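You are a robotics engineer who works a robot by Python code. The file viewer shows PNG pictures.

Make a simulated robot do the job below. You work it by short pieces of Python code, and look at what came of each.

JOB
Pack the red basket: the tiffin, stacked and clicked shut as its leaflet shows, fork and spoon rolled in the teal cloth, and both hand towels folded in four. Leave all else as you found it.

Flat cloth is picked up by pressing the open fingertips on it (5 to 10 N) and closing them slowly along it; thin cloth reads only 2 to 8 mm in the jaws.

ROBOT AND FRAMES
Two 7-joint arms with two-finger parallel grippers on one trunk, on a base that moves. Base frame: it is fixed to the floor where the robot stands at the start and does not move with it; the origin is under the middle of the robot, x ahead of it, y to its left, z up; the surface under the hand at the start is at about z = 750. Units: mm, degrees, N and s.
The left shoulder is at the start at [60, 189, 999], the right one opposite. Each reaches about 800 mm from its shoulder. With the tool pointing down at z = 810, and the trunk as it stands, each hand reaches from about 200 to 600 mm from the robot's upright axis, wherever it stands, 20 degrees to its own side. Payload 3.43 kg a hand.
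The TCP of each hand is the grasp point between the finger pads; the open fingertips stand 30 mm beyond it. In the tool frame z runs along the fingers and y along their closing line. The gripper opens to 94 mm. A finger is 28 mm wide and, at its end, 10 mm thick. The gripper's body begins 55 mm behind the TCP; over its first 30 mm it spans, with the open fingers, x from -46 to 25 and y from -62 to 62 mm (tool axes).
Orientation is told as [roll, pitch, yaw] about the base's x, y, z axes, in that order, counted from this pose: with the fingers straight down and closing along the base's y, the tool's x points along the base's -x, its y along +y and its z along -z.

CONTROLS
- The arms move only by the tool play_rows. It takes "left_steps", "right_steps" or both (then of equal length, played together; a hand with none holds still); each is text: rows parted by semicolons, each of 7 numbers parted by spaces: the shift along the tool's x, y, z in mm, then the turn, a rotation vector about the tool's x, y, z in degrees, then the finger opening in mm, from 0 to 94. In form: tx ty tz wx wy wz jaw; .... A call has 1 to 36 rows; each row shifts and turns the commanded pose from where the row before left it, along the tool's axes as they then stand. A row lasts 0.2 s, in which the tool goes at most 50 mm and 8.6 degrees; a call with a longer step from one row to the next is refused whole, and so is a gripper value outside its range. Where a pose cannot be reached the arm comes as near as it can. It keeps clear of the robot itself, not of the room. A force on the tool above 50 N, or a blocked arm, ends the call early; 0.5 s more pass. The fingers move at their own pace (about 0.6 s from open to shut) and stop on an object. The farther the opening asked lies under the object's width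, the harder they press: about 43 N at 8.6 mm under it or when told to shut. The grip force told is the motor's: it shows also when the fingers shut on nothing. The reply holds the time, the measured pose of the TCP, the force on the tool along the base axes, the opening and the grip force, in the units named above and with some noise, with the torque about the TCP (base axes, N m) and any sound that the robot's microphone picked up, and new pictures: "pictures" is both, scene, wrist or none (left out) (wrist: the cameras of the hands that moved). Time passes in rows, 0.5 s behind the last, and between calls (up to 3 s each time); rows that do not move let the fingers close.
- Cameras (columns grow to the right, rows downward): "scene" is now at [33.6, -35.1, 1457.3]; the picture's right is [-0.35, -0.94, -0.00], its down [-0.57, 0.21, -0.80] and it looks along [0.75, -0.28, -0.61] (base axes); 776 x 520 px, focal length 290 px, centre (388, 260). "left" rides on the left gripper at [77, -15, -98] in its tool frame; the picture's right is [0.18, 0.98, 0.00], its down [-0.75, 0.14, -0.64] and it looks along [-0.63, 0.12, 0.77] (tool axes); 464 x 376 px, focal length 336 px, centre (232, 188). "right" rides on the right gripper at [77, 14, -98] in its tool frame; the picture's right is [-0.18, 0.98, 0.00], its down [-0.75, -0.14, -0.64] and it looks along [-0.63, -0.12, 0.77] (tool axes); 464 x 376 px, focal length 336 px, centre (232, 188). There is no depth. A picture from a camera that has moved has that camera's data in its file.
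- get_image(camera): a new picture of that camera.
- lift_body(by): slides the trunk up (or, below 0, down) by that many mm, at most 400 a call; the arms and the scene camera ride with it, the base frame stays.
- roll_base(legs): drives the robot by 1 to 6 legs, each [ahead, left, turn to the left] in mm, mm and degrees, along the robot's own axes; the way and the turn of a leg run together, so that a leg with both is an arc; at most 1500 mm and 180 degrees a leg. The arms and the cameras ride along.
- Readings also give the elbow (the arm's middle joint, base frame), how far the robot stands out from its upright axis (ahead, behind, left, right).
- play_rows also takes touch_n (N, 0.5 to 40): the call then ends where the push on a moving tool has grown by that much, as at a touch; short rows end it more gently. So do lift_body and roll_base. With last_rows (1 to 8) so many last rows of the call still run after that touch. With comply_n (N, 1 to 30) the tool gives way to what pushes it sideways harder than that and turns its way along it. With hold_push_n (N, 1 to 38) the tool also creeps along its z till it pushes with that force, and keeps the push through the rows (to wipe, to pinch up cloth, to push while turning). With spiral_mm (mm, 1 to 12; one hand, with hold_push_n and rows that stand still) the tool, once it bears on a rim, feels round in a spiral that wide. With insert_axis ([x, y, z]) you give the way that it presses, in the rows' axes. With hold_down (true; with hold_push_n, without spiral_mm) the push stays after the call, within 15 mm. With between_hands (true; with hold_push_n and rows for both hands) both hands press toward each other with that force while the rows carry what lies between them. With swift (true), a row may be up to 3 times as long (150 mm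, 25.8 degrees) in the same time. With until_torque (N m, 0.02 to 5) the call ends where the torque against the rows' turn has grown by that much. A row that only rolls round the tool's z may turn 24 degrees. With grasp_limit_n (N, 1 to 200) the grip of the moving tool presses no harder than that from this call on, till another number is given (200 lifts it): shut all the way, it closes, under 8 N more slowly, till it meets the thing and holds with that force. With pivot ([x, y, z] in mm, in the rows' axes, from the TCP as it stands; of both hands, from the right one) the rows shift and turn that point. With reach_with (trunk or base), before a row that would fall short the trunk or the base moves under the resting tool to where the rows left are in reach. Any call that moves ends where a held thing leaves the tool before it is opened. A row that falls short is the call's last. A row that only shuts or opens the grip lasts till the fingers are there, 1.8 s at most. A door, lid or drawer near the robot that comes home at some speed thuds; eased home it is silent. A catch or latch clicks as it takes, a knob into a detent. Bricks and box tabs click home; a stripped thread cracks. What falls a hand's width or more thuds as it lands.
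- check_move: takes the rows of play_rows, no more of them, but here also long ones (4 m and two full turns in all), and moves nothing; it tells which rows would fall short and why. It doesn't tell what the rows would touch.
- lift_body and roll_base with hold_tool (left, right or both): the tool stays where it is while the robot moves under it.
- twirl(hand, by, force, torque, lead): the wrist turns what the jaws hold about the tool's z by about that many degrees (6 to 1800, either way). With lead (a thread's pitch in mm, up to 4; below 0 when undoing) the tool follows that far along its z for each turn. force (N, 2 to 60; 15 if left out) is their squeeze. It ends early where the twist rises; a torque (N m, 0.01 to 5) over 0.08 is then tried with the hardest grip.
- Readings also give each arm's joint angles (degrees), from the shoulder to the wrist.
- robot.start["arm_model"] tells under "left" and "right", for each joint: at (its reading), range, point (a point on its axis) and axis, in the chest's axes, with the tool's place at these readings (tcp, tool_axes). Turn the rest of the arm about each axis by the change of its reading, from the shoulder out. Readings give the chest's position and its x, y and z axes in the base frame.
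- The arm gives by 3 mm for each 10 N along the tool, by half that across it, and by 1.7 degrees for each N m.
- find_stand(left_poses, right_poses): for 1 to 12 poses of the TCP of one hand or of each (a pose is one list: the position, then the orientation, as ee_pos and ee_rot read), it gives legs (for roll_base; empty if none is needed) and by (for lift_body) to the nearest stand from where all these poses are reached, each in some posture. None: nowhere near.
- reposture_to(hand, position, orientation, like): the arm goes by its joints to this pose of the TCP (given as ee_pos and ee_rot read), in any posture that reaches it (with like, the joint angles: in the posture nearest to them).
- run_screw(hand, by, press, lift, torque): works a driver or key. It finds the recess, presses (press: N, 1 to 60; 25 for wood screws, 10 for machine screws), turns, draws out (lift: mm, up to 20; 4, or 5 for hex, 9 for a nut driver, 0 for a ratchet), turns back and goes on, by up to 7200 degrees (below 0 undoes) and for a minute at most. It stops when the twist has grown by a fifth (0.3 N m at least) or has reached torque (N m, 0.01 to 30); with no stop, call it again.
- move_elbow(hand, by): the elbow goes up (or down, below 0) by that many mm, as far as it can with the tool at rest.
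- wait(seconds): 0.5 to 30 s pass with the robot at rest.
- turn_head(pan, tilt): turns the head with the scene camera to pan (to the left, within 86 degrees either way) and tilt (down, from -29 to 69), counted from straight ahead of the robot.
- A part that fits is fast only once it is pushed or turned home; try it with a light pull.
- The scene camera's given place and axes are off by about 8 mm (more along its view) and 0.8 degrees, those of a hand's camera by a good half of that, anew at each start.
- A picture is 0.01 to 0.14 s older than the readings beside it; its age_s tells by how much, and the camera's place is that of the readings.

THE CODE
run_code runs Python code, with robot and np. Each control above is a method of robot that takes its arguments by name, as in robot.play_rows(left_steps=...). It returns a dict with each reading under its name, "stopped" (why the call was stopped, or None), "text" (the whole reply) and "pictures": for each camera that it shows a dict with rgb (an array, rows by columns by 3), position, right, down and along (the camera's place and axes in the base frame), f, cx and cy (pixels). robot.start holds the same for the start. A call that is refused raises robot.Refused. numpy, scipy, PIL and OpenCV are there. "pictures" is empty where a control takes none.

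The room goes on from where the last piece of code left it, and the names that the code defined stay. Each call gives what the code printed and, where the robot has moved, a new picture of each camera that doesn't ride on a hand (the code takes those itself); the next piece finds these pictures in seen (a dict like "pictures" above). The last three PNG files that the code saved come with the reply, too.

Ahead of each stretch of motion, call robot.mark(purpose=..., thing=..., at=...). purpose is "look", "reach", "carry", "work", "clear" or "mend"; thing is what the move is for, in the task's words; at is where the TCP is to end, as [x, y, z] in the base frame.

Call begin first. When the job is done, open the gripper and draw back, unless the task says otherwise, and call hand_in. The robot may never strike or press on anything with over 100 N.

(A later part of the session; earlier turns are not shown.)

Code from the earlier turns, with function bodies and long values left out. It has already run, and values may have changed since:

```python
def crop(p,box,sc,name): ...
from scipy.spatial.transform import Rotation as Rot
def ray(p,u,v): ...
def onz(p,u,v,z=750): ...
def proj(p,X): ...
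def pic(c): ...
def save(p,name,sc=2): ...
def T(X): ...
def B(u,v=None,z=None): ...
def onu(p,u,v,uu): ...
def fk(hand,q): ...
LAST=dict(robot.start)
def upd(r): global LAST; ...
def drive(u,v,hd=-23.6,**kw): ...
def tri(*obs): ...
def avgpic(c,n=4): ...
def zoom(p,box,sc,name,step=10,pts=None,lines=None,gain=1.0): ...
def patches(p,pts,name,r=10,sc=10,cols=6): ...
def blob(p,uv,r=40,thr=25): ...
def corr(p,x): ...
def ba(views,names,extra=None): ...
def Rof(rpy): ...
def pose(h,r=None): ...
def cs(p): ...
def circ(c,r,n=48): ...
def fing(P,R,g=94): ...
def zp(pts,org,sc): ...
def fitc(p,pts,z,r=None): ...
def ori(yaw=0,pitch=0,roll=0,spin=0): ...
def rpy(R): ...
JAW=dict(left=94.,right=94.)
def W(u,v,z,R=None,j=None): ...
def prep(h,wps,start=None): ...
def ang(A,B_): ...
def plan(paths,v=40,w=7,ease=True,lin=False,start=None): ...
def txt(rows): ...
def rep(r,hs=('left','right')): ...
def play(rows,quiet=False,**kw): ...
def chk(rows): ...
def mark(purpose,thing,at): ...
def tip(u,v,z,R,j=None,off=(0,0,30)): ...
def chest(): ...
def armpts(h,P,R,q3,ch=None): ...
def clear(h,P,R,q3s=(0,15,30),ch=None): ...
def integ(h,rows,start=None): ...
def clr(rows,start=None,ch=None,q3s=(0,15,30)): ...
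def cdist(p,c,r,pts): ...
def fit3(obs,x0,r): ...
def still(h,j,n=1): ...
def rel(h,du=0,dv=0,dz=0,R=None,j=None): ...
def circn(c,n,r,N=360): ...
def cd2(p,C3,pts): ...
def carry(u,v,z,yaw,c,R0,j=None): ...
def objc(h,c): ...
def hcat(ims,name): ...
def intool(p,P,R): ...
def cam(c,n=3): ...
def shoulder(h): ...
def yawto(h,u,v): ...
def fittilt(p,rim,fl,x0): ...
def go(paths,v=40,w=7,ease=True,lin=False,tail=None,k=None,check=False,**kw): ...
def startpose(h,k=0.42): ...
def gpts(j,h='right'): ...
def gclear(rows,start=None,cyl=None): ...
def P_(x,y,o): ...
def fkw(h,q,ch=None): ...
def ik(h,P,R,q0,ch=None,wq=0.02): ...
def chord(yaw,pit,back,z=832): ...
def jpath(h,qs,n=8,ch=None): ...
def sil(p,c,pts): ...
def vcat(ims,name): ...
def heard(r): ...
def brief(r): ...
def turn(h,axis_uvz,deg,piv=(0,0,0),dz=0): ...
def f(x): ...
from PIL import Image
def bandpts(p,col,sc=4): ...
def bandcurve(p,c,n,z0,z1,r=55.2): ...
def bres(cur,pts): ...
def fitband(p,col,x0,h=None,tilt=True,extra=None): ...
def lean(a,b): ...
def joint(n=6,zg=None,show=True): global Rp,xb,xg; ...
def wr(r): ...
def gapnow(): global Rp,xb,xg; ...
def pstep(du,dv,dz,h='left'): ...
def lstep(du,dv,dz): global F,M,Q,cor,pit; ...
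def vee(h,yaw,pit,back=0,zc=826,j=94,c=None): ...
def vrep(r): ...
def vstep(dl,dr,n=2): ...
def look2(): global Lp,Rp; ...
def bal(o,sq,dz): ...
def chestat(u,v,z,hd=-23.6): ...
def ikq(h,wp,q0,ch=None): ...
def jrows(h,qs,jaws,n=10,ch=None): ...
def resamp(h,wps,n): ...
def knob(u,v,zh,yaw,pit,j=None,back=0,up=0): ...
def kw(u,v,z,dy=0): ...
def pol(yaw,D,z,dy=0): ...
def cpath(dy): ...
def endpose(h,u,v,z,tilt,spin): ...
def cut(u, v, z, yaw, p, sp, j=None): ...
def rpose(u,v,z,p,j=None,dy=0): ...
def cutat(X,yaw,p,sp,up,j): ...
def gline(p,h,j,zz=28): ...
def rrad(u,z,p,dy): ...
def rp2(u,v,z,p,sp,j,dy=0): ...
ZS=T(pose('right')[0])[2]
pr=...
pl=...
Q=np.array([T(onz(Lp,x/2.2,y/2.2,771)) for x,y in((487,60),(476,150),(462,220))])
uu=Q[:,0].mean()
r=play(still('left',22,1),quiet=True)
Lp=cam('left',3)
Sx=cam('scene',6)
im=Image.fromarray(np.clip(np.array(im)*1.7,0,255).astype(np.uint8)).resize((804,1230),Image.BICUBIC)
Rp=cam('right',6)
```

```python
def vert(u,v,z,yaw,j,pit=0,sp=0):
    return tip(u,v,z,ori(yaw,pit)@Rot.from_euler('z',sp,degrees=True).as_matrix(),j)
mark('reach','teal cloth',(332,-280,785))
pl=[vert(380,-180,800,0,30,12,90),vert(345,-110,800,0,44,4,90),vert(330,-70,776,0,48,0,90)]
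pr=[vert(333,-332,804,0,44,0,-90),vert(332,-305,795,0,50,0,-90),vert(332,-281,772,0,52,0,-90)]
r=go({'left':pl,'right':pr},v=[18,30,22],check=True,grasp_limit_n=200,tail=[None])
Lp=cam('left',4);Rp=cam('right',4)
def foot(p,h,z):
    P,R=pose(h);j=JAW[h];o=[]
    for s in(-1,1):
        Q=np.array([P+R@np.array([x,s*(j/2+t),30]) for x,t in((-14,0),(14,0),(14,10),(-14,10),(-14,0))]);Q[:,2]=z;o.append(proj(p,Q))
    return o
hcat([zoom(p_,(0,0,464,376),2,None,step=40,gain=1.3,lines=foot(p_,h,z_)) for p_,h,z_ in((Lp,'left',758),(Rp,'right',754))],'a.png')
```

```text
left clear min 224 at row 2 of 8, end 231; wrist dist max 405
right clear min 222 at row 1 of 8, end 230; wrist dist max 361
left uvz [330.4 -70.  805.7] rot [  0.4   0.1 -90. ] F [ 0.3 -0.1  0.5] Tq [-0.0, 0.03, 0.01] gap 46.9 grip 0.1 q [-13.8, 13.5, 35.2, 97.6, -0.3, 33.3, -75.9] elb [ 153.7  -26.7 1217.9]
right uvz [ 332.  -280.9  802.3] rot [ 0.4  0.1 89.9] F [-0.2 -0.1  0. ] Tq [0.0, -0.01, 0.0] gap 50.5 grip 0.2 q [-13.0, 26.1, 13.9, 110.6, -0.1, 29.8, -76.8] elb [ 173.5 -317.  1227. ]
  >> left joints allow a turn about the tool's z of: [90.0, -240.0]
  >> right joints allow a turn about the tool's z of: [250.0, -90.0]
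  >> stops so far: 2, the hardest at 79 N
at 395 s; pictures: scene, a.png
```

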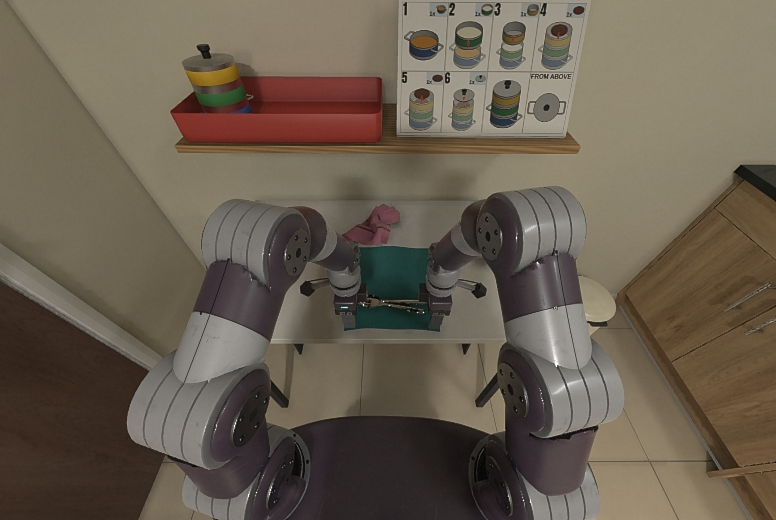

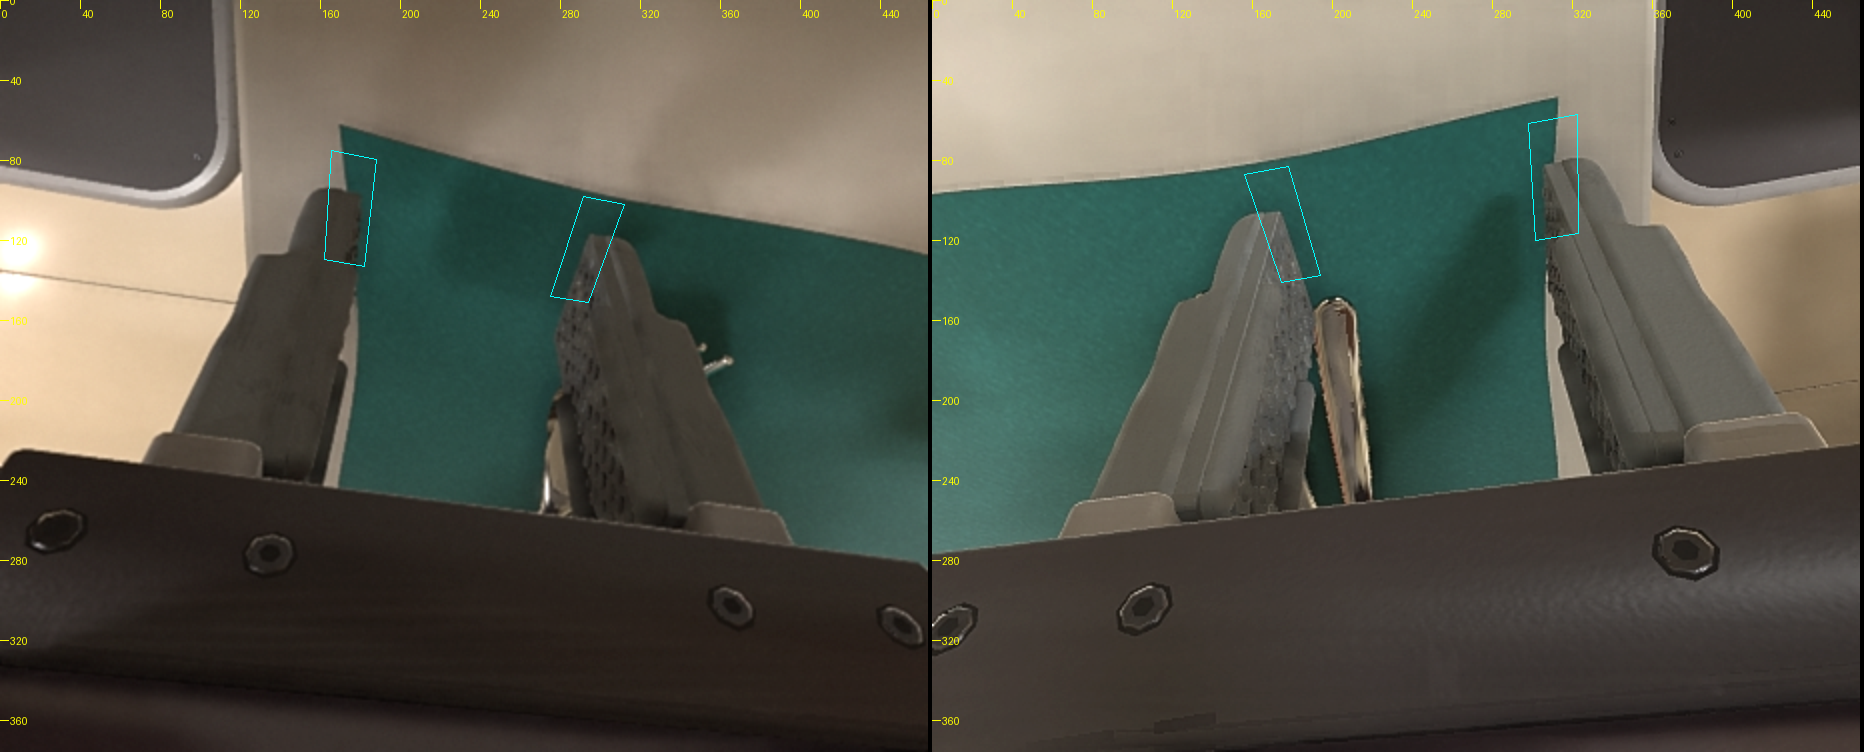

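```python
Sx=cam('scene',8);zoom(Sx,(330,270,460,340),11,'a.png',gain=1.5)
print(T(onz(Rp,(1335-932)/2,302/2,757)),T(onz(Rp,(1358-932)/2,500/2,762)))
print(T(onz(Lp,730/2,360/2,775)),T(onz(Lp,703/2,347/2,775)),T(onz(Lp,548/2,440/2,768)))
print('corners',T(onz(Lp,170,62.5,758)),T(onz(Rp,(1557-932)/2,48.5,754)))
```

```text
[ 355.6 -260.8  757. ] [ 365.  -191.9  762. ]
[398.1 -83.1 775. ] [389.9 -80.6 775. ] [ 364.1 -125.2  768. ]
corners [298.  -49.8 758. ] [ 299.8 -299.1  754. ]
at 395 s; pictures: a.png
```

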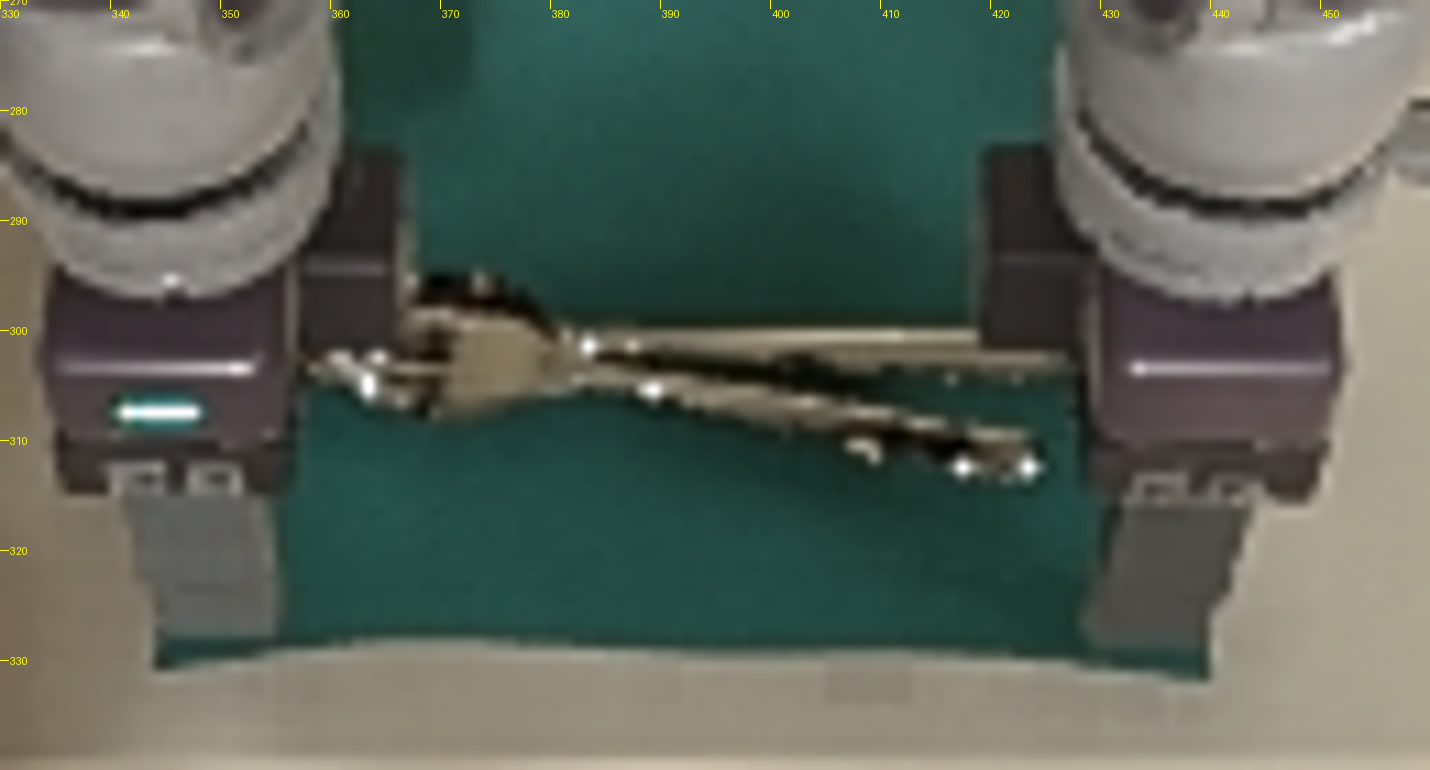

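```python
r=go({'left':[vert(332.5,-70,762,0,48,0,90)],'right':[vert(334,-282,758,0,52,0,-90)]},v=8,ease=False,quiet=True)
r=play({h:[[0]*6+[JAW[h]]]*3 for h in('left','right')},hold_push_n=7,quiet=True);brief(r)
def pinch(sh,n=5,F=7):
    rows={}
    for h,s in sh.items():
        j0=JAW[h];js=list(np.linspace(j0,13,n+1)[1:])+[0];Rt=pose(h)[1].T;rr=[];jp=j0
        for j in js:
            d=Rt@B(s[0],s[1],0)*(jp-max(j,4))/2;d[2]=0;rr.append(list(d)+[0,0,0,j]);jp=j
        rows[h]=rr+[[0]*7]*2
    return play(rows,hold_push_n=F,quiet=True)
mark('work','teal cloth',(355,-282,785))
r=pinch({'left':(0.6,0),'right':(0.6,0)});brief(r)
def look(sc=2):
    global Lp,Rp
    Lp=cam('left',3);Rp=cam('right',3);hcat([zoom(p_,(0,0,464,376),sc,None,step=40,gain=1.4) for p_ in(Lp,Rp)],'a.png')
look();Sx=cam('scene',6);zoom(Sx,(320,235,470,345),9,'b.png',gain=1.5)
```

```text
left [332.2 -70.6 785.9] F [ 0.2 -0.1  0.4] Tq [0.05, -0.02, 0.03] gap 46.9 |  right [ 334.3 -281.7  782.6] F [ 0.1 -0.1  0.7] Tq [-0.0, 0.05, 0.01] gap 50.5 |[] 
  left [345.3 -70.9 785.8] F [-1.1 -3.1  6.9] Tq [-0.13, 0.03, 0.03] gap 1.3 |  right [ 347.8 -280.6  782.4] F [-2.4  3.4  7.8] Tq [0.17, 0.08, 0.02] gap 2.0 |[]
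at 398 s; pictures: scene, a.png, b.png
```

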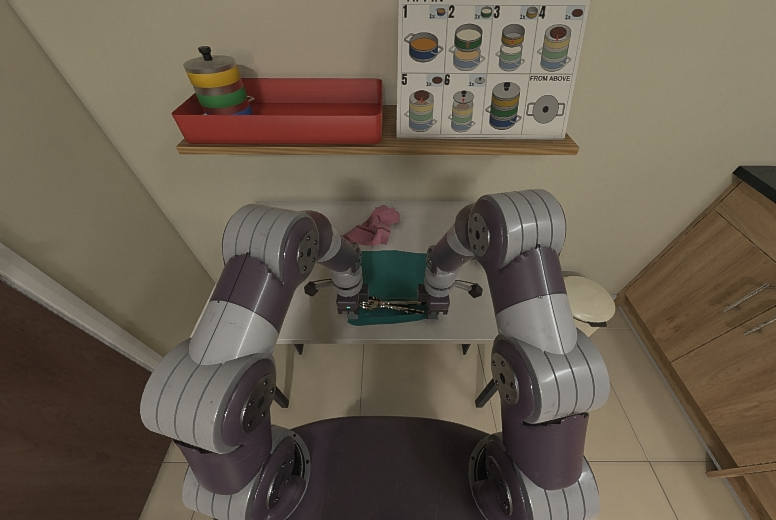

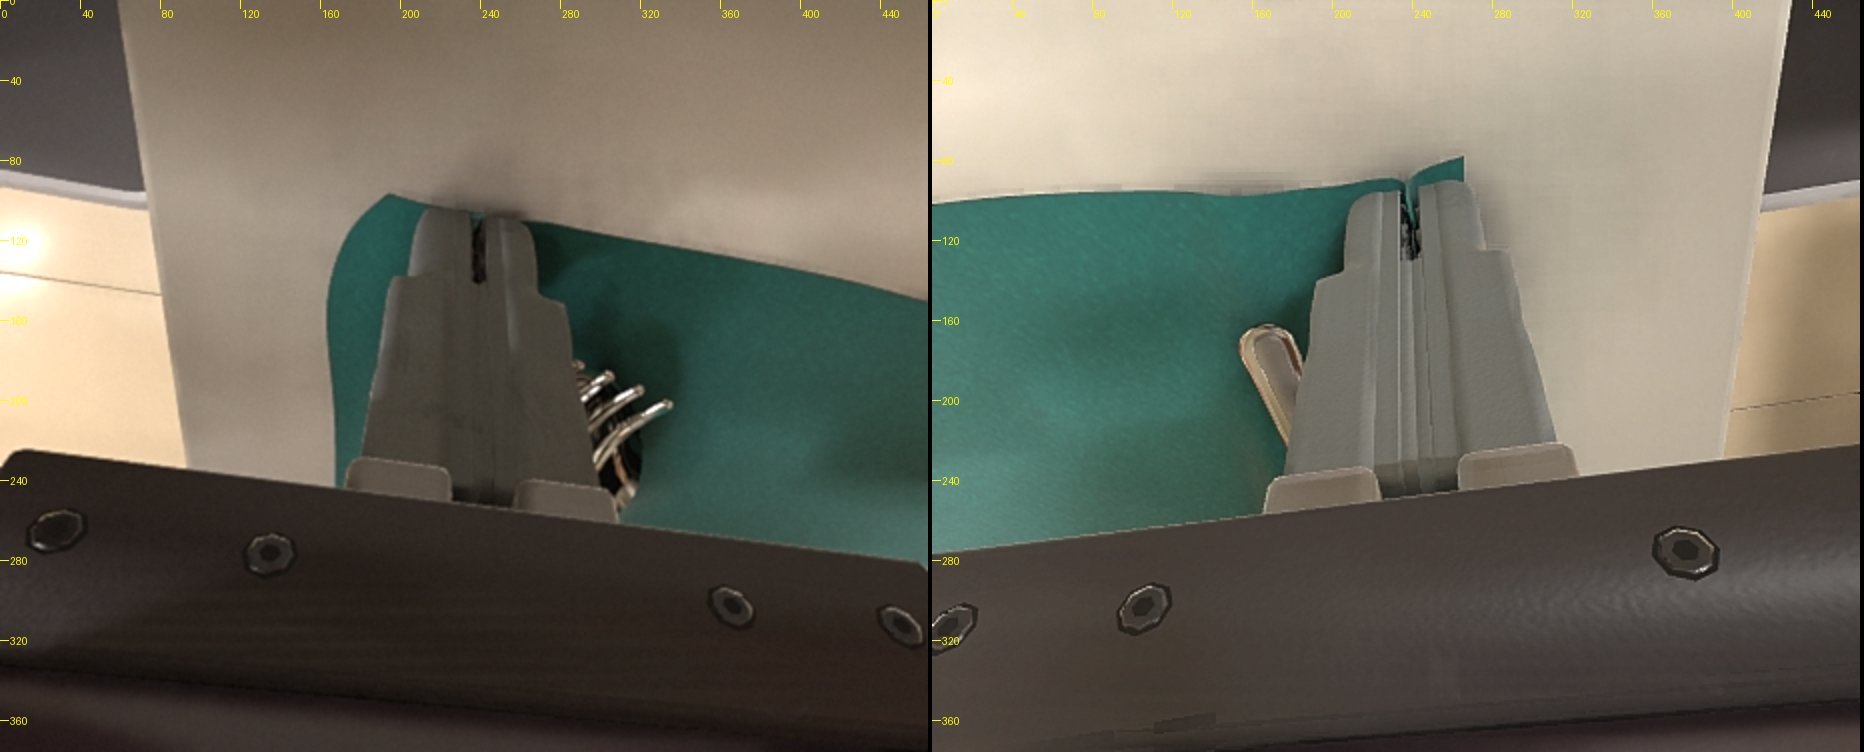

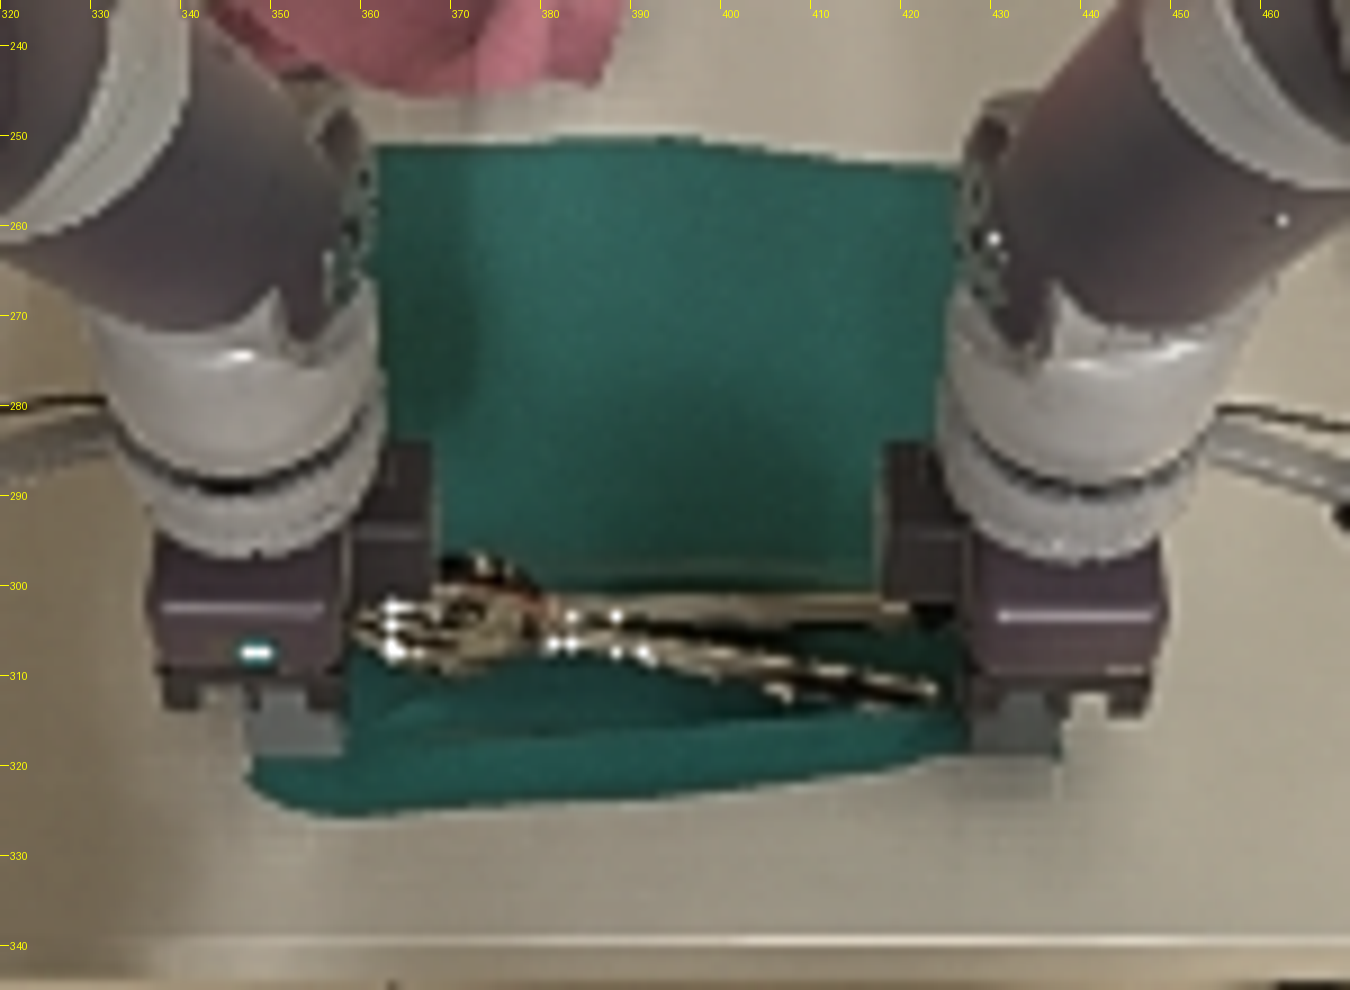

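```python
mark('work','teal cloth',(398,-282,812))
pl=[vert(347,-69,778,0,0,0,90),vert(356,-68,792,0,0,0,90),vert(376,-68,796,0,0,0,90),vert(398,-68,794,0,0,0,90)]
pr=[vert(349,-282,774,0,0,0,-90),vert(358,-283,788,0,0,0,-90),vert(378,-283,790,0,0,0,-90),vert(399,-283,786,0,0,0,-90)]
r=go({'left':pl,'right':pr},v=11,k=1,tail=[None],quiet=True);brief(r)
look();Sx=cam('scene',6);zoom(Sx,(320,235,470,345),9,'b.png',gain=1.5)
```

```text
left [398.6 -69.6 824.7] F [ 0.4 -6.9  0.3] Tq [-0.24, 0.04, 0.01] gap 1.3 |  right [ 399.4 -282.8  817.2] F [-0.2  7.  -0.1] Tq [0.22, 0.01, -0.01] gap 2.0 |[]
at 401 s; pictures: scene, a.png, b.png
```

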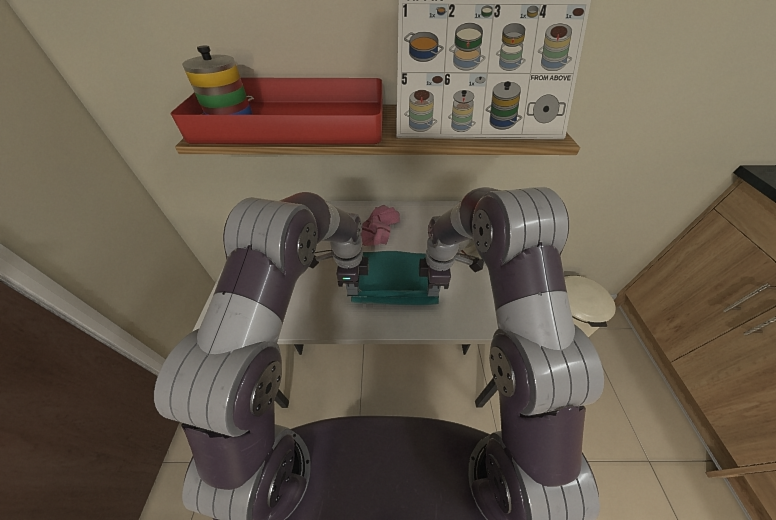

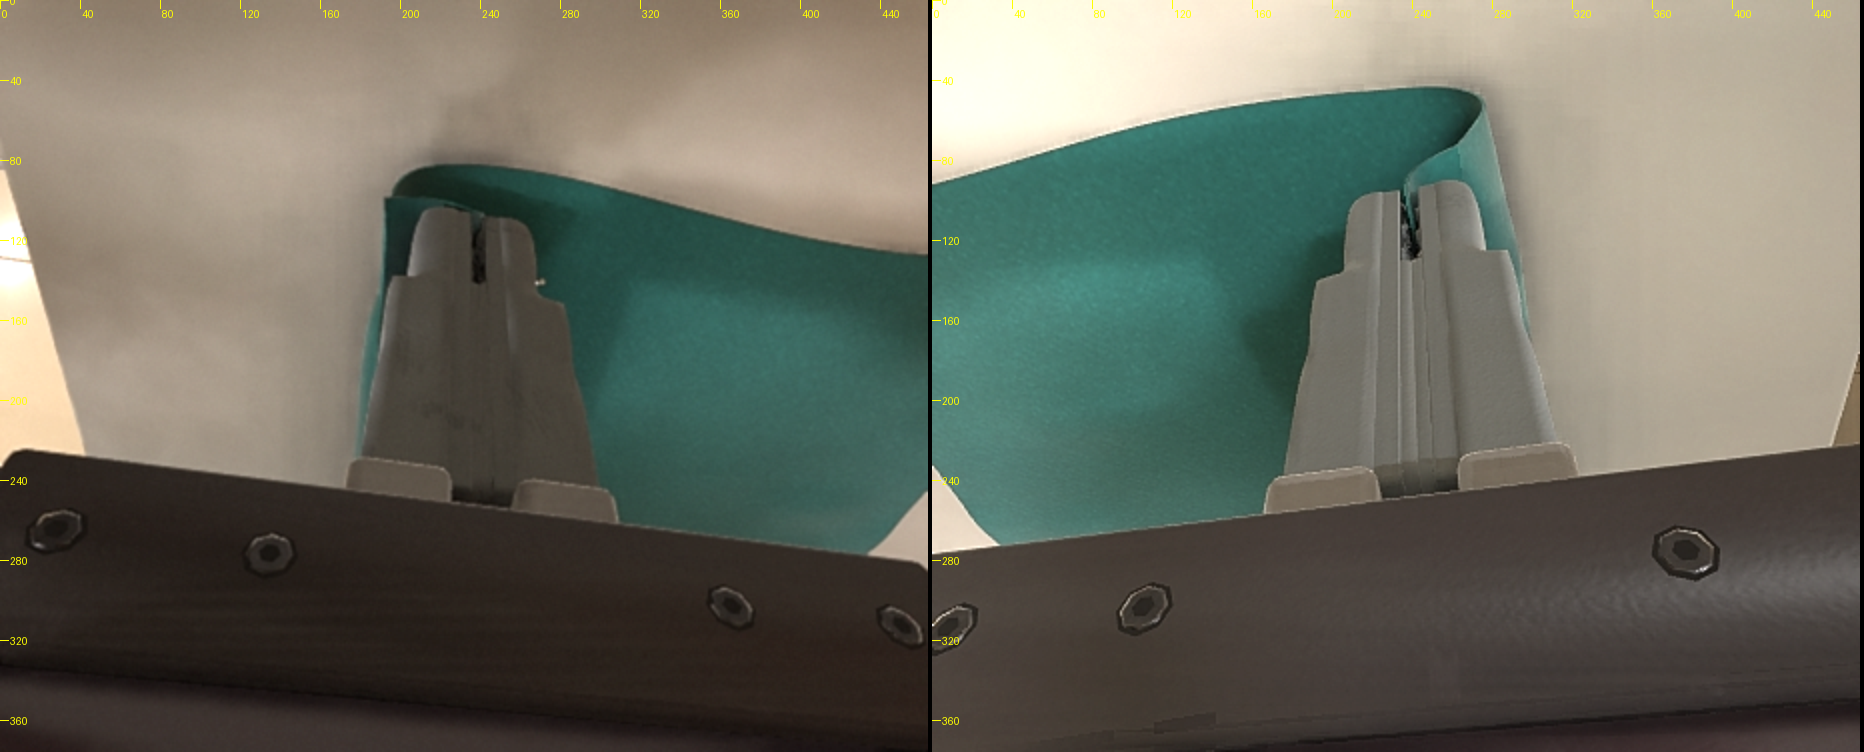

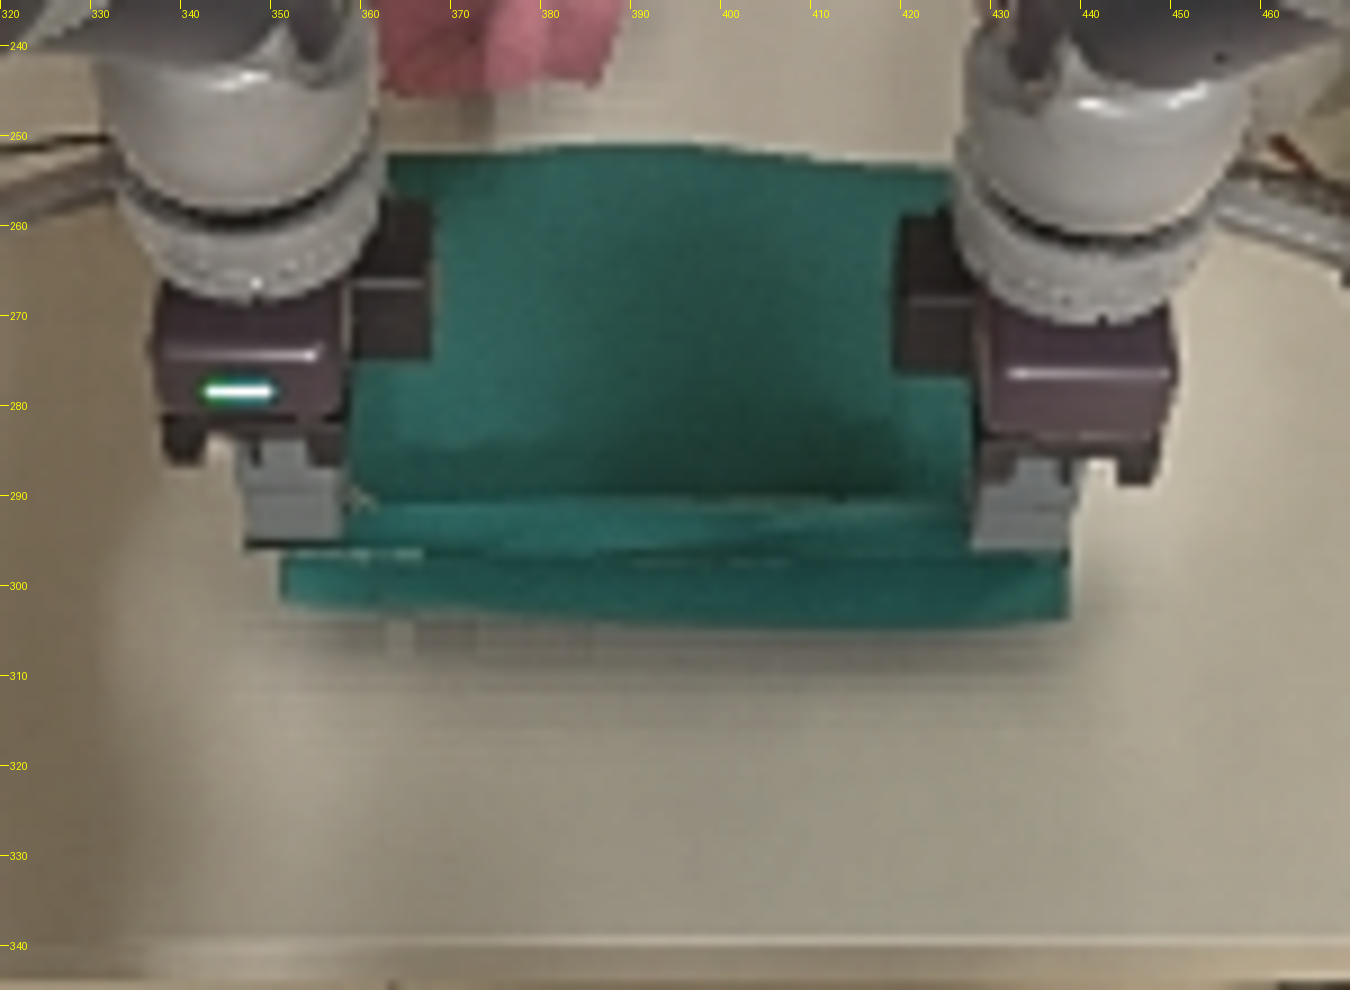

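```python
pl=[vert(405,-71,792,0,0,-3,90),vert(418,-71,791,0,22,-3,90),vert(436,-71,789,0,40,-1,90),vert(452,-68,792,0,44,0,90),vert(460,-45,815,0,50,0,90)]
pr=[vert(406,-280,784,0,0,-3,-90),vert(419,-280,783,0,22,-3,-90),vert(437,-280,781,0,40,-1,-90),vert(453,-283,784,0,44,0,-90),vert(461,-305,810,0,50,0,-90)]
mark('clear','teal cloth',(461,-305,840))
r=go({'left':pl,'right':pr},v=[7,9,12,14,20],check=True,tail=[None],quiet=True);brief(r)
look();Sx=cam('scene',6);zoom(Sx,(320,235,470,345),9,'b.png',gain=1.5)
```

```text
left clear min 95 at row 8 of 9, end 95; wrist dist max 486
right clear min 95 at row 8 of 9, end 95; wrist dist max 486
  left [460.  -43.2 845.2] F [ 0.1 -0.2  0.3] Tq [0.01, 0.01, 0.01] gap 48.5 |  right [ 460.2 -306.9  840.1] F [ 0.  -0.1 -0.1] Tq [0.01, 0.0, -0.01] gap 51.2 |[]
at 403 s; pictures: scene, a.png, b.png
```

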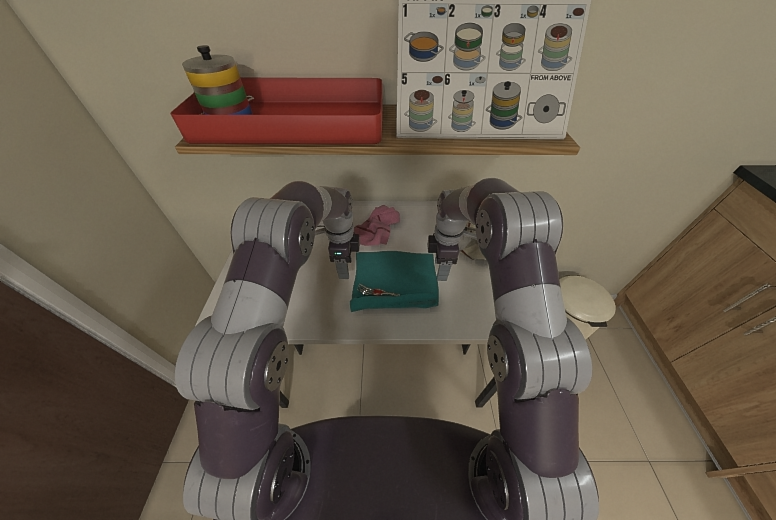

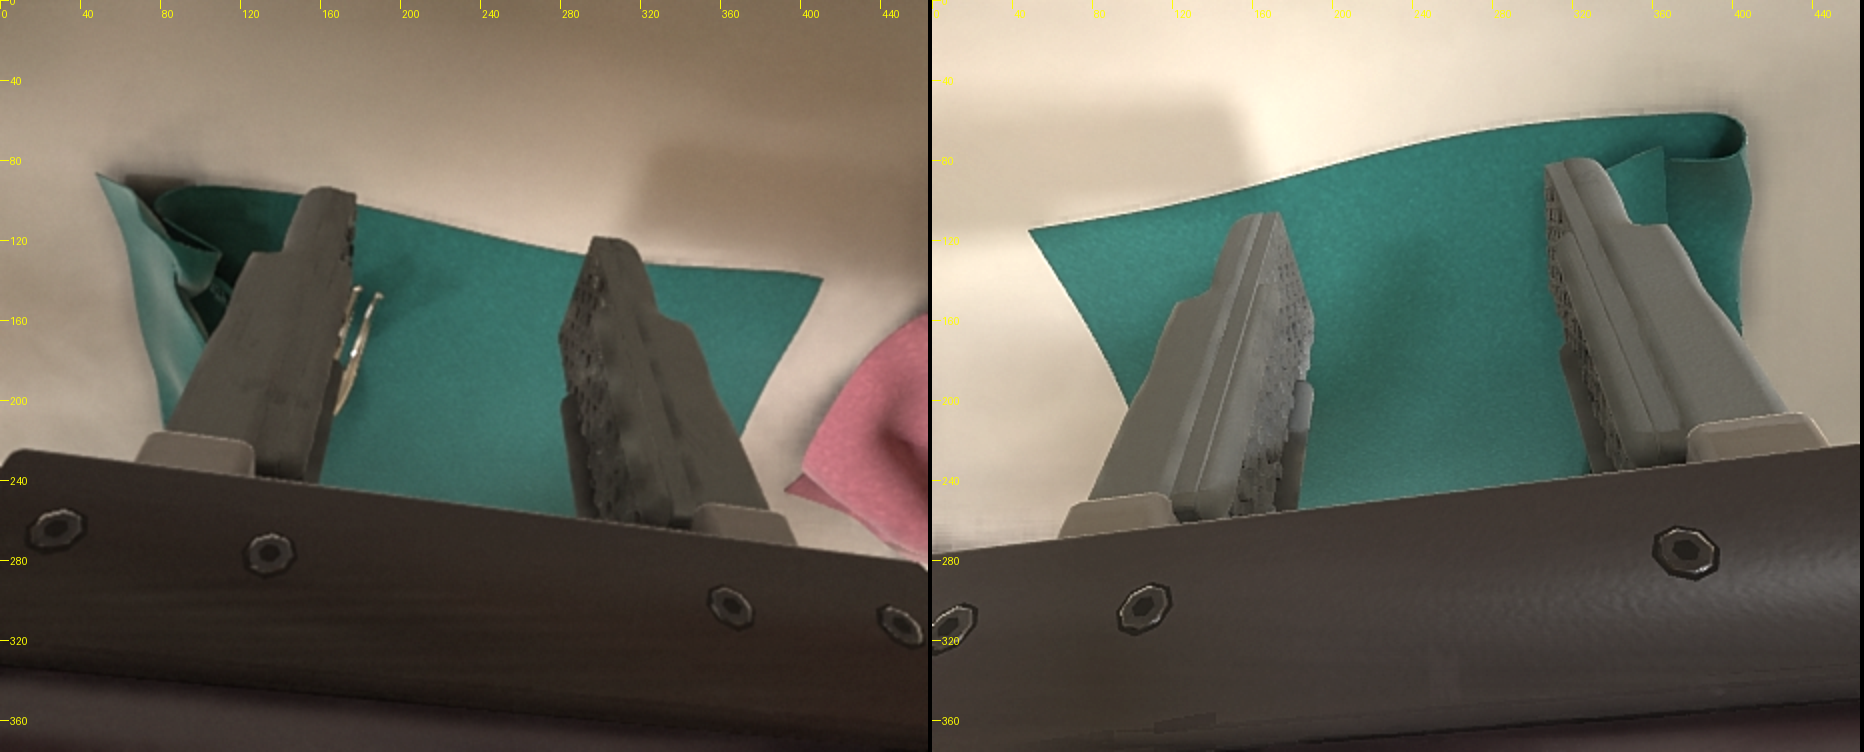

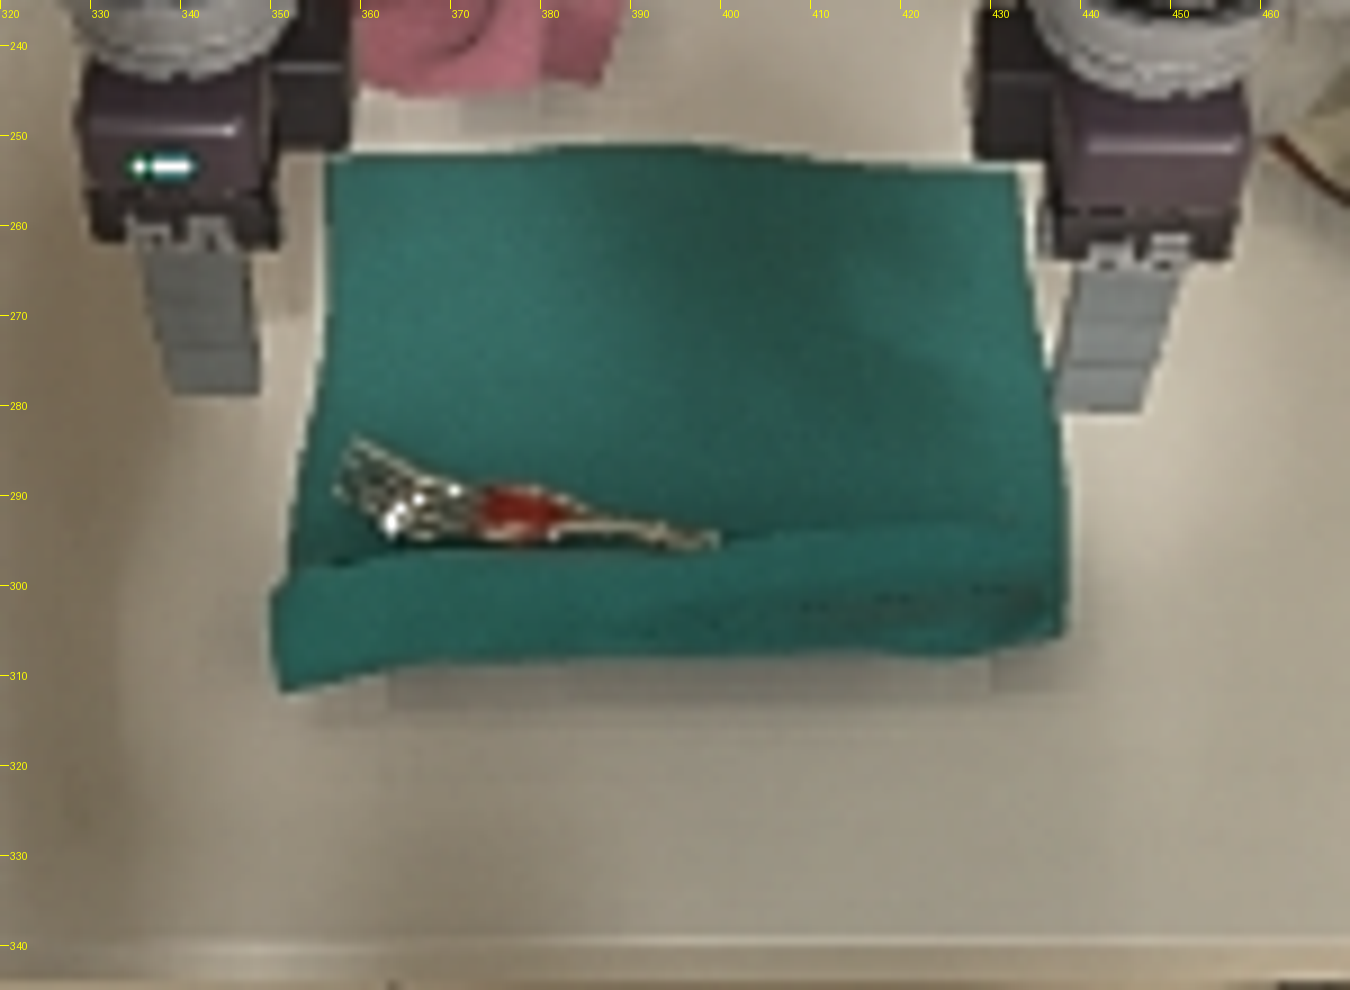

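```python
def endp(h,u,v,z,tilt,spin,j=None,off=(-14,0,30)):
    s=1 if h=='right' else -1
    return tip(u,v,z,ori(90*s,90-tilt,0,0)@Rot.from_euler('z',180+s*spin,degrees=True).as_matrix(),j,off)
def inpl(h,u,v,z,p,sp,j,dy=0):
    return tip(u,v,z,ori(yawto(h,u,v)+dy,p)@Rot.from_euler('z',sp,degrees=True).as_matrix(),j)
def simq(h,rows,every=1):
    q=LAST[h+'_joint angles'];o=[]
    for i,(P,R) in enumerate(integ(h,rows)):
        q,e=ik(h,P,R,q);o.append(np.round(q[4:]).astype(int).tolist()+([round(e,1)] if e>0.5 else []))
    print(h,o[::every],np.round(q).astype(int).tolist())
def lowest(h,rows):
    print(h,'lowest',[int(T(P+gpts(row[6],h)@R.T)[:,2].min()) for (P,R),row in zip(integ(h,rows),rows)])
def approach(dy):
    out={}
    for h,s,v0,ve,j in(('left',-1,-30,-92,78),('right',1,-320,-255,64)):
        zo=4 if h=='left' else 0
        out[h]=[inpl(h,470,v0,835,22,-s*95,54,dy*s),inpl(h,470,v0+s*5,850,52,-s*110,58,dy*s),
                tip(440,v0+s*25,835+zo,ori(45*s,60)@Rot.from_euler('z',-s*145,degrees=True).as_matrix(),62),
                endp(h,397 if h=='left' else 392,ve,795+zo,27,0,j)]
    return out
best=None
for dy in(0,0.25,-0.25):
    rows=plan(approach(dy),v=35,w=8);c=chk(rows)
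    if best is None and 'every row' in c['text']: best=rows
rows=best or rows
for h in rows: simq(h,rows[h]);lowest(h,rows[h])
clr(rows)
```

```text
26 rows: left hand would fall short: row 8 (row 8: joint 2 at its end (1 is at the shoulder); short by 4.0 mm and 8.0 degrees; another posture of the arm reaches the last pose; with reach_with the robot looks for a place from which the rows are in reach)
right hand would fall short: row 8 (row 8: joint 2 at its end (1 is at the shoulder); short by 3.0 mm and 8.0 degrees; another posture of the arm reaches the last pose; with reach_with the robot looks for a place from which the rows are in reach)
26 rows: right hand would fall short: row 8 (row 8: joint 2 at its end (1 is at the shoulder); short by 3.0 mm and 7.0 degrees; another posture of the arm reaches the last pose; with reach_with the robot looks for a place from which the rows are in reach)
26 rows: left hand would fall short: row 8 (row 8: joint 2 at its end (1 is at the shoulder); short by 4.0 mm and 8.0 degrees; another posture of the arm reaches the last pose; with reach_with the robot looks for a place from which the rows are in reach)
right hand would fall short: row 8 (row 8: joint 2 at its end (1 is at the shoulder); short by 4.0 mm and 8.0 degrees; another posture of the arm reaches the last pose; with reach_with the robot looks for a place from which the rows are in reach)
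left [[-1, 50, -84], [-2, 40, -87], [-1, 30, -91], [-2, 20, -94], [-8, 9, -92], [-20, 4, -82], [8, -10, -114], [1, -20, -111], [-12, -24, -106], [-23, -29, -105], [-32, -33, -105], [-41, -37, -106], [-49, -40, -108], [-57, -43, -110], [-64, -46, -113], [-71, -48, -115], [-77, -51, -117], [-83, -55, -121], [-88, -59, -124], [-93, -62, -127], [-97, -65, -130], [-102, -68, -133], [-106, -70, -137], [-110, -72, -140], [-114, -74, -143], [-116, -75, -144]] [13, 29, 51, 64, -116, -75, -144]
left lowest [816, 819, 821, 821, 820, 819, 819, 818, 818, 817, 816, 815, 814, 812, 811, 810, 809, 808, 807, 806, 805, 804, 802, 801, 800, 799]
right [[-1, 46, -85], [-1, 36, -88], [-1, 26, -92], [-2, 15, -94], [-14, 5, -85], [10, -8, -113], [4, -20, -109], [0, -32, -110], [-9, -36, -110], [-18, -40, -112], [-26, -43, -114], [-34, -46, -116], [-42, -48, -119], [-49, -50, -122], [-57, -51, -124], [-64, -52, -127], [-71, -54, -129], [-77, -57, -132], [-83, -60, -135], [-89, -62, -138], [-94, -64, -141], [-99, -66, -143], [-103, -68, -146], [-108, -70, -149], [-112, -71, -151], [-114, -72, -153]] [13, 45, 19, 90, -114, -72, -153]
right lowest [812, 817, 821, 821, 820, 819, 819, 818, 818, 817, 815, 814, 812, 810, 808, 806, 805, 804, 803, 802, 801, 800, 799, 797, 796, 795]
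left clear min 108 at row 0 of 26, end 205; wrist dist max 473
right clear min 108 at row 0 of 26, end 210; wrist dist max 472
at 403 s; pictures: scene
```

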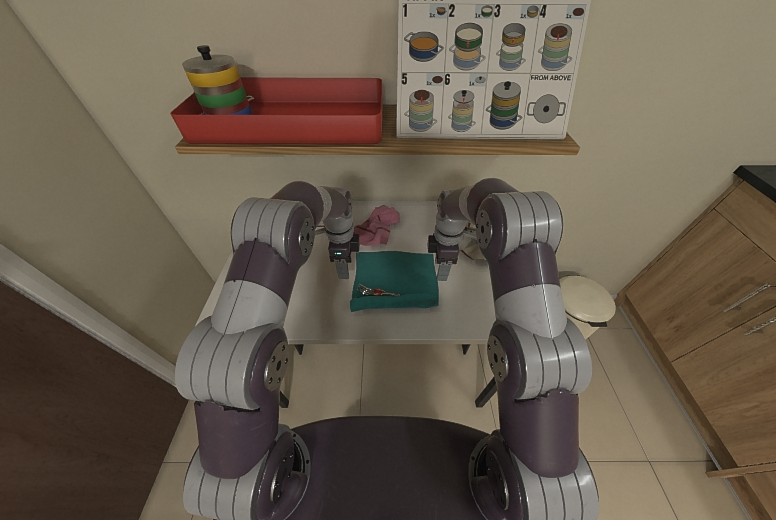

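```python
def approach(dy,uu=470):
    out={}
    for h,s,v0,ve,j in(('left',-1,-36,-92,78),('right',1,-314,-255,64)):
        zo=4 if h=='left' else 0
        P,R=pose(h);sp0=Rot.from_matrix(ori(yawto(h,uu,v0)).T@R).as_rotvec(degrees=True)[2]
        w=[inpl(h,460+(uu-460)*a,v0,815+zo+30*a,50*a,sp0-s*22*a,54,dy*s) for a in np.linspace(0,1,8)[1:]]
        out[h]=w+[tip(440,v0+s*20,835+zo,ori(45*s,60)@Rot.from_euler('z',-s*145,degrees=True).as_matrix(),62),
                endp(h,397 if h=='left' else 392,ve,795+zo,27,0,j)]
    return out
best=None
for uu,dy,w_ in((480,0,8),(480,.2,8),(480,-.2,8),(500,0,8),(500,.2,8),(480,0,7)):
    rows=plan(approach(dy,uu),v=35,w=w_);print(uu,dy,end=' ');c=chk(rows)
    if best is None and 'every row' in c['text']: best=rows
rows=best or rows
for h in rows: simq(h,rows[h]);lowest(h,rows[h])
clr(rows)
```

```text
480 0 26 rows: every row is in reach
480 0.2 26 rows: every row is in reach
480 -0.2 26 rows: every row is in reach
500 0 26 rows: every row is in reach
500 0.2 26 rows: every row is in reach
480 0 29 rows: every row is in reach
left [[0, 50, -85], [0, 40, -89], [0, 29, -92], [0, 19, -95], [-1, 8, -97], [2, -3, -103], [0, -14, -105], [-5, -22, -104], [-16, -26, -103], [-25, -31, -103], [-33, -35, -105], [-41, -38, -107], [-48, -42, -110], [-55, -45, -113], [-62, -47, -116], [-68, -49, -119], [-75, -52, -121], [-80, -56, -125], [-86, -59, -128], [-91, -62, -131], [-96, -65, -134], [-101, -67, -137], [-105, -69, -140], [-109, -71, -142], [-113, -73, -145], [-115, -74, -147]] [13, 33, 42, 72, -115, -74, -147]
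left lowest [817, 819, 818, 818, 818, 819, 819, 820, 819, 818, 816, 815, 814, 812, 811, 810, 809, 808, 807, 806, 805, 804, 803, 801, 800, 799]
right [[0, 46, -85], [0, 36, -89], [0, 25, -92], [0, 14, -95], [-1, 2, -98], [0, -9, -102], [0, -21, -105], [-4, -29, -106], [-13, -33, -107], [-21, -37, -108], [-29, -41, -111], [-36, -44, -114], [-43, -47, -117], [-50, -49, -120], [-57, -51, -123], [-64, -52, -126], [-71, -54, -129], [-77, -57, -132], [-83, -60, -135], [-88, -62, -138], [-94, -64, -141], [-99, -66, -143], [-103, -68, -146], [-108, -70, -149], [-112, -71, -151], [-114, -72, -153]] [13, 45, 19, 90, -114, -72, -153]
right lowest [813, 815, 814, 814, 814, 815, 815, 816, 815, 814, 812, 811, 810, 808, 807, 806, 805, 805, 804, 803, 802, 801, 799, 798, 796, 795]
left clear min 108 at row 0 of 26, end 205; wrist dist max 473
right clear min 108 at row 0 of 26, end 210; wrist dist max 472
at 403 s; pictures: scene
```

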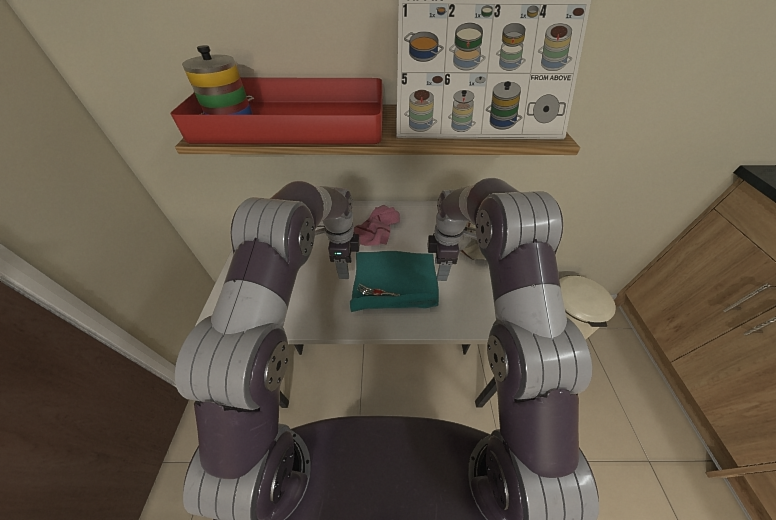

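```python
mark('reach','teal cloth with fork and spoon',(392,-280,785))
r=play(best)
look();Sx=cam('scene',6);zoom(Sx,(320,235,470,345),9,'b.png',gain=1.5)
```

```text
left uvz [396.5 -71.9 825.4] rot [ 0.9 62.7 90.5] F [ 1.4 -1.6  0.4] Tq [0.14, 0.1, -0.18] gap 76.6 grip 0.0 q [12.8, 33.4, 41.9, 71.4, -116.0, -74.3, -145.9] elb [ 223.2   71.4 1127.9]
right uvz [ 392.6 -275.2  820.5] rot [ -0.1  62.8 -89.9] F [0.8 0.  0.2] Tq [-0.03, 0.04, 0.1] gap 63.0 grip 0.0 q [13.0, 42.6, 22.9, 86.8, -114.4, -71.9, -151.7] elb [ 239.1 -422.5 1138.9]
  >> left joints allow a turn about the tool's z of: [30.0, -320.0]
  >> right joints allow a turn about the tool's z of: [320.0, -20.0]
  >> stops so far: 2, the hardest at 79 N
at 409 s; pictures: scene, a.png, b.png
```

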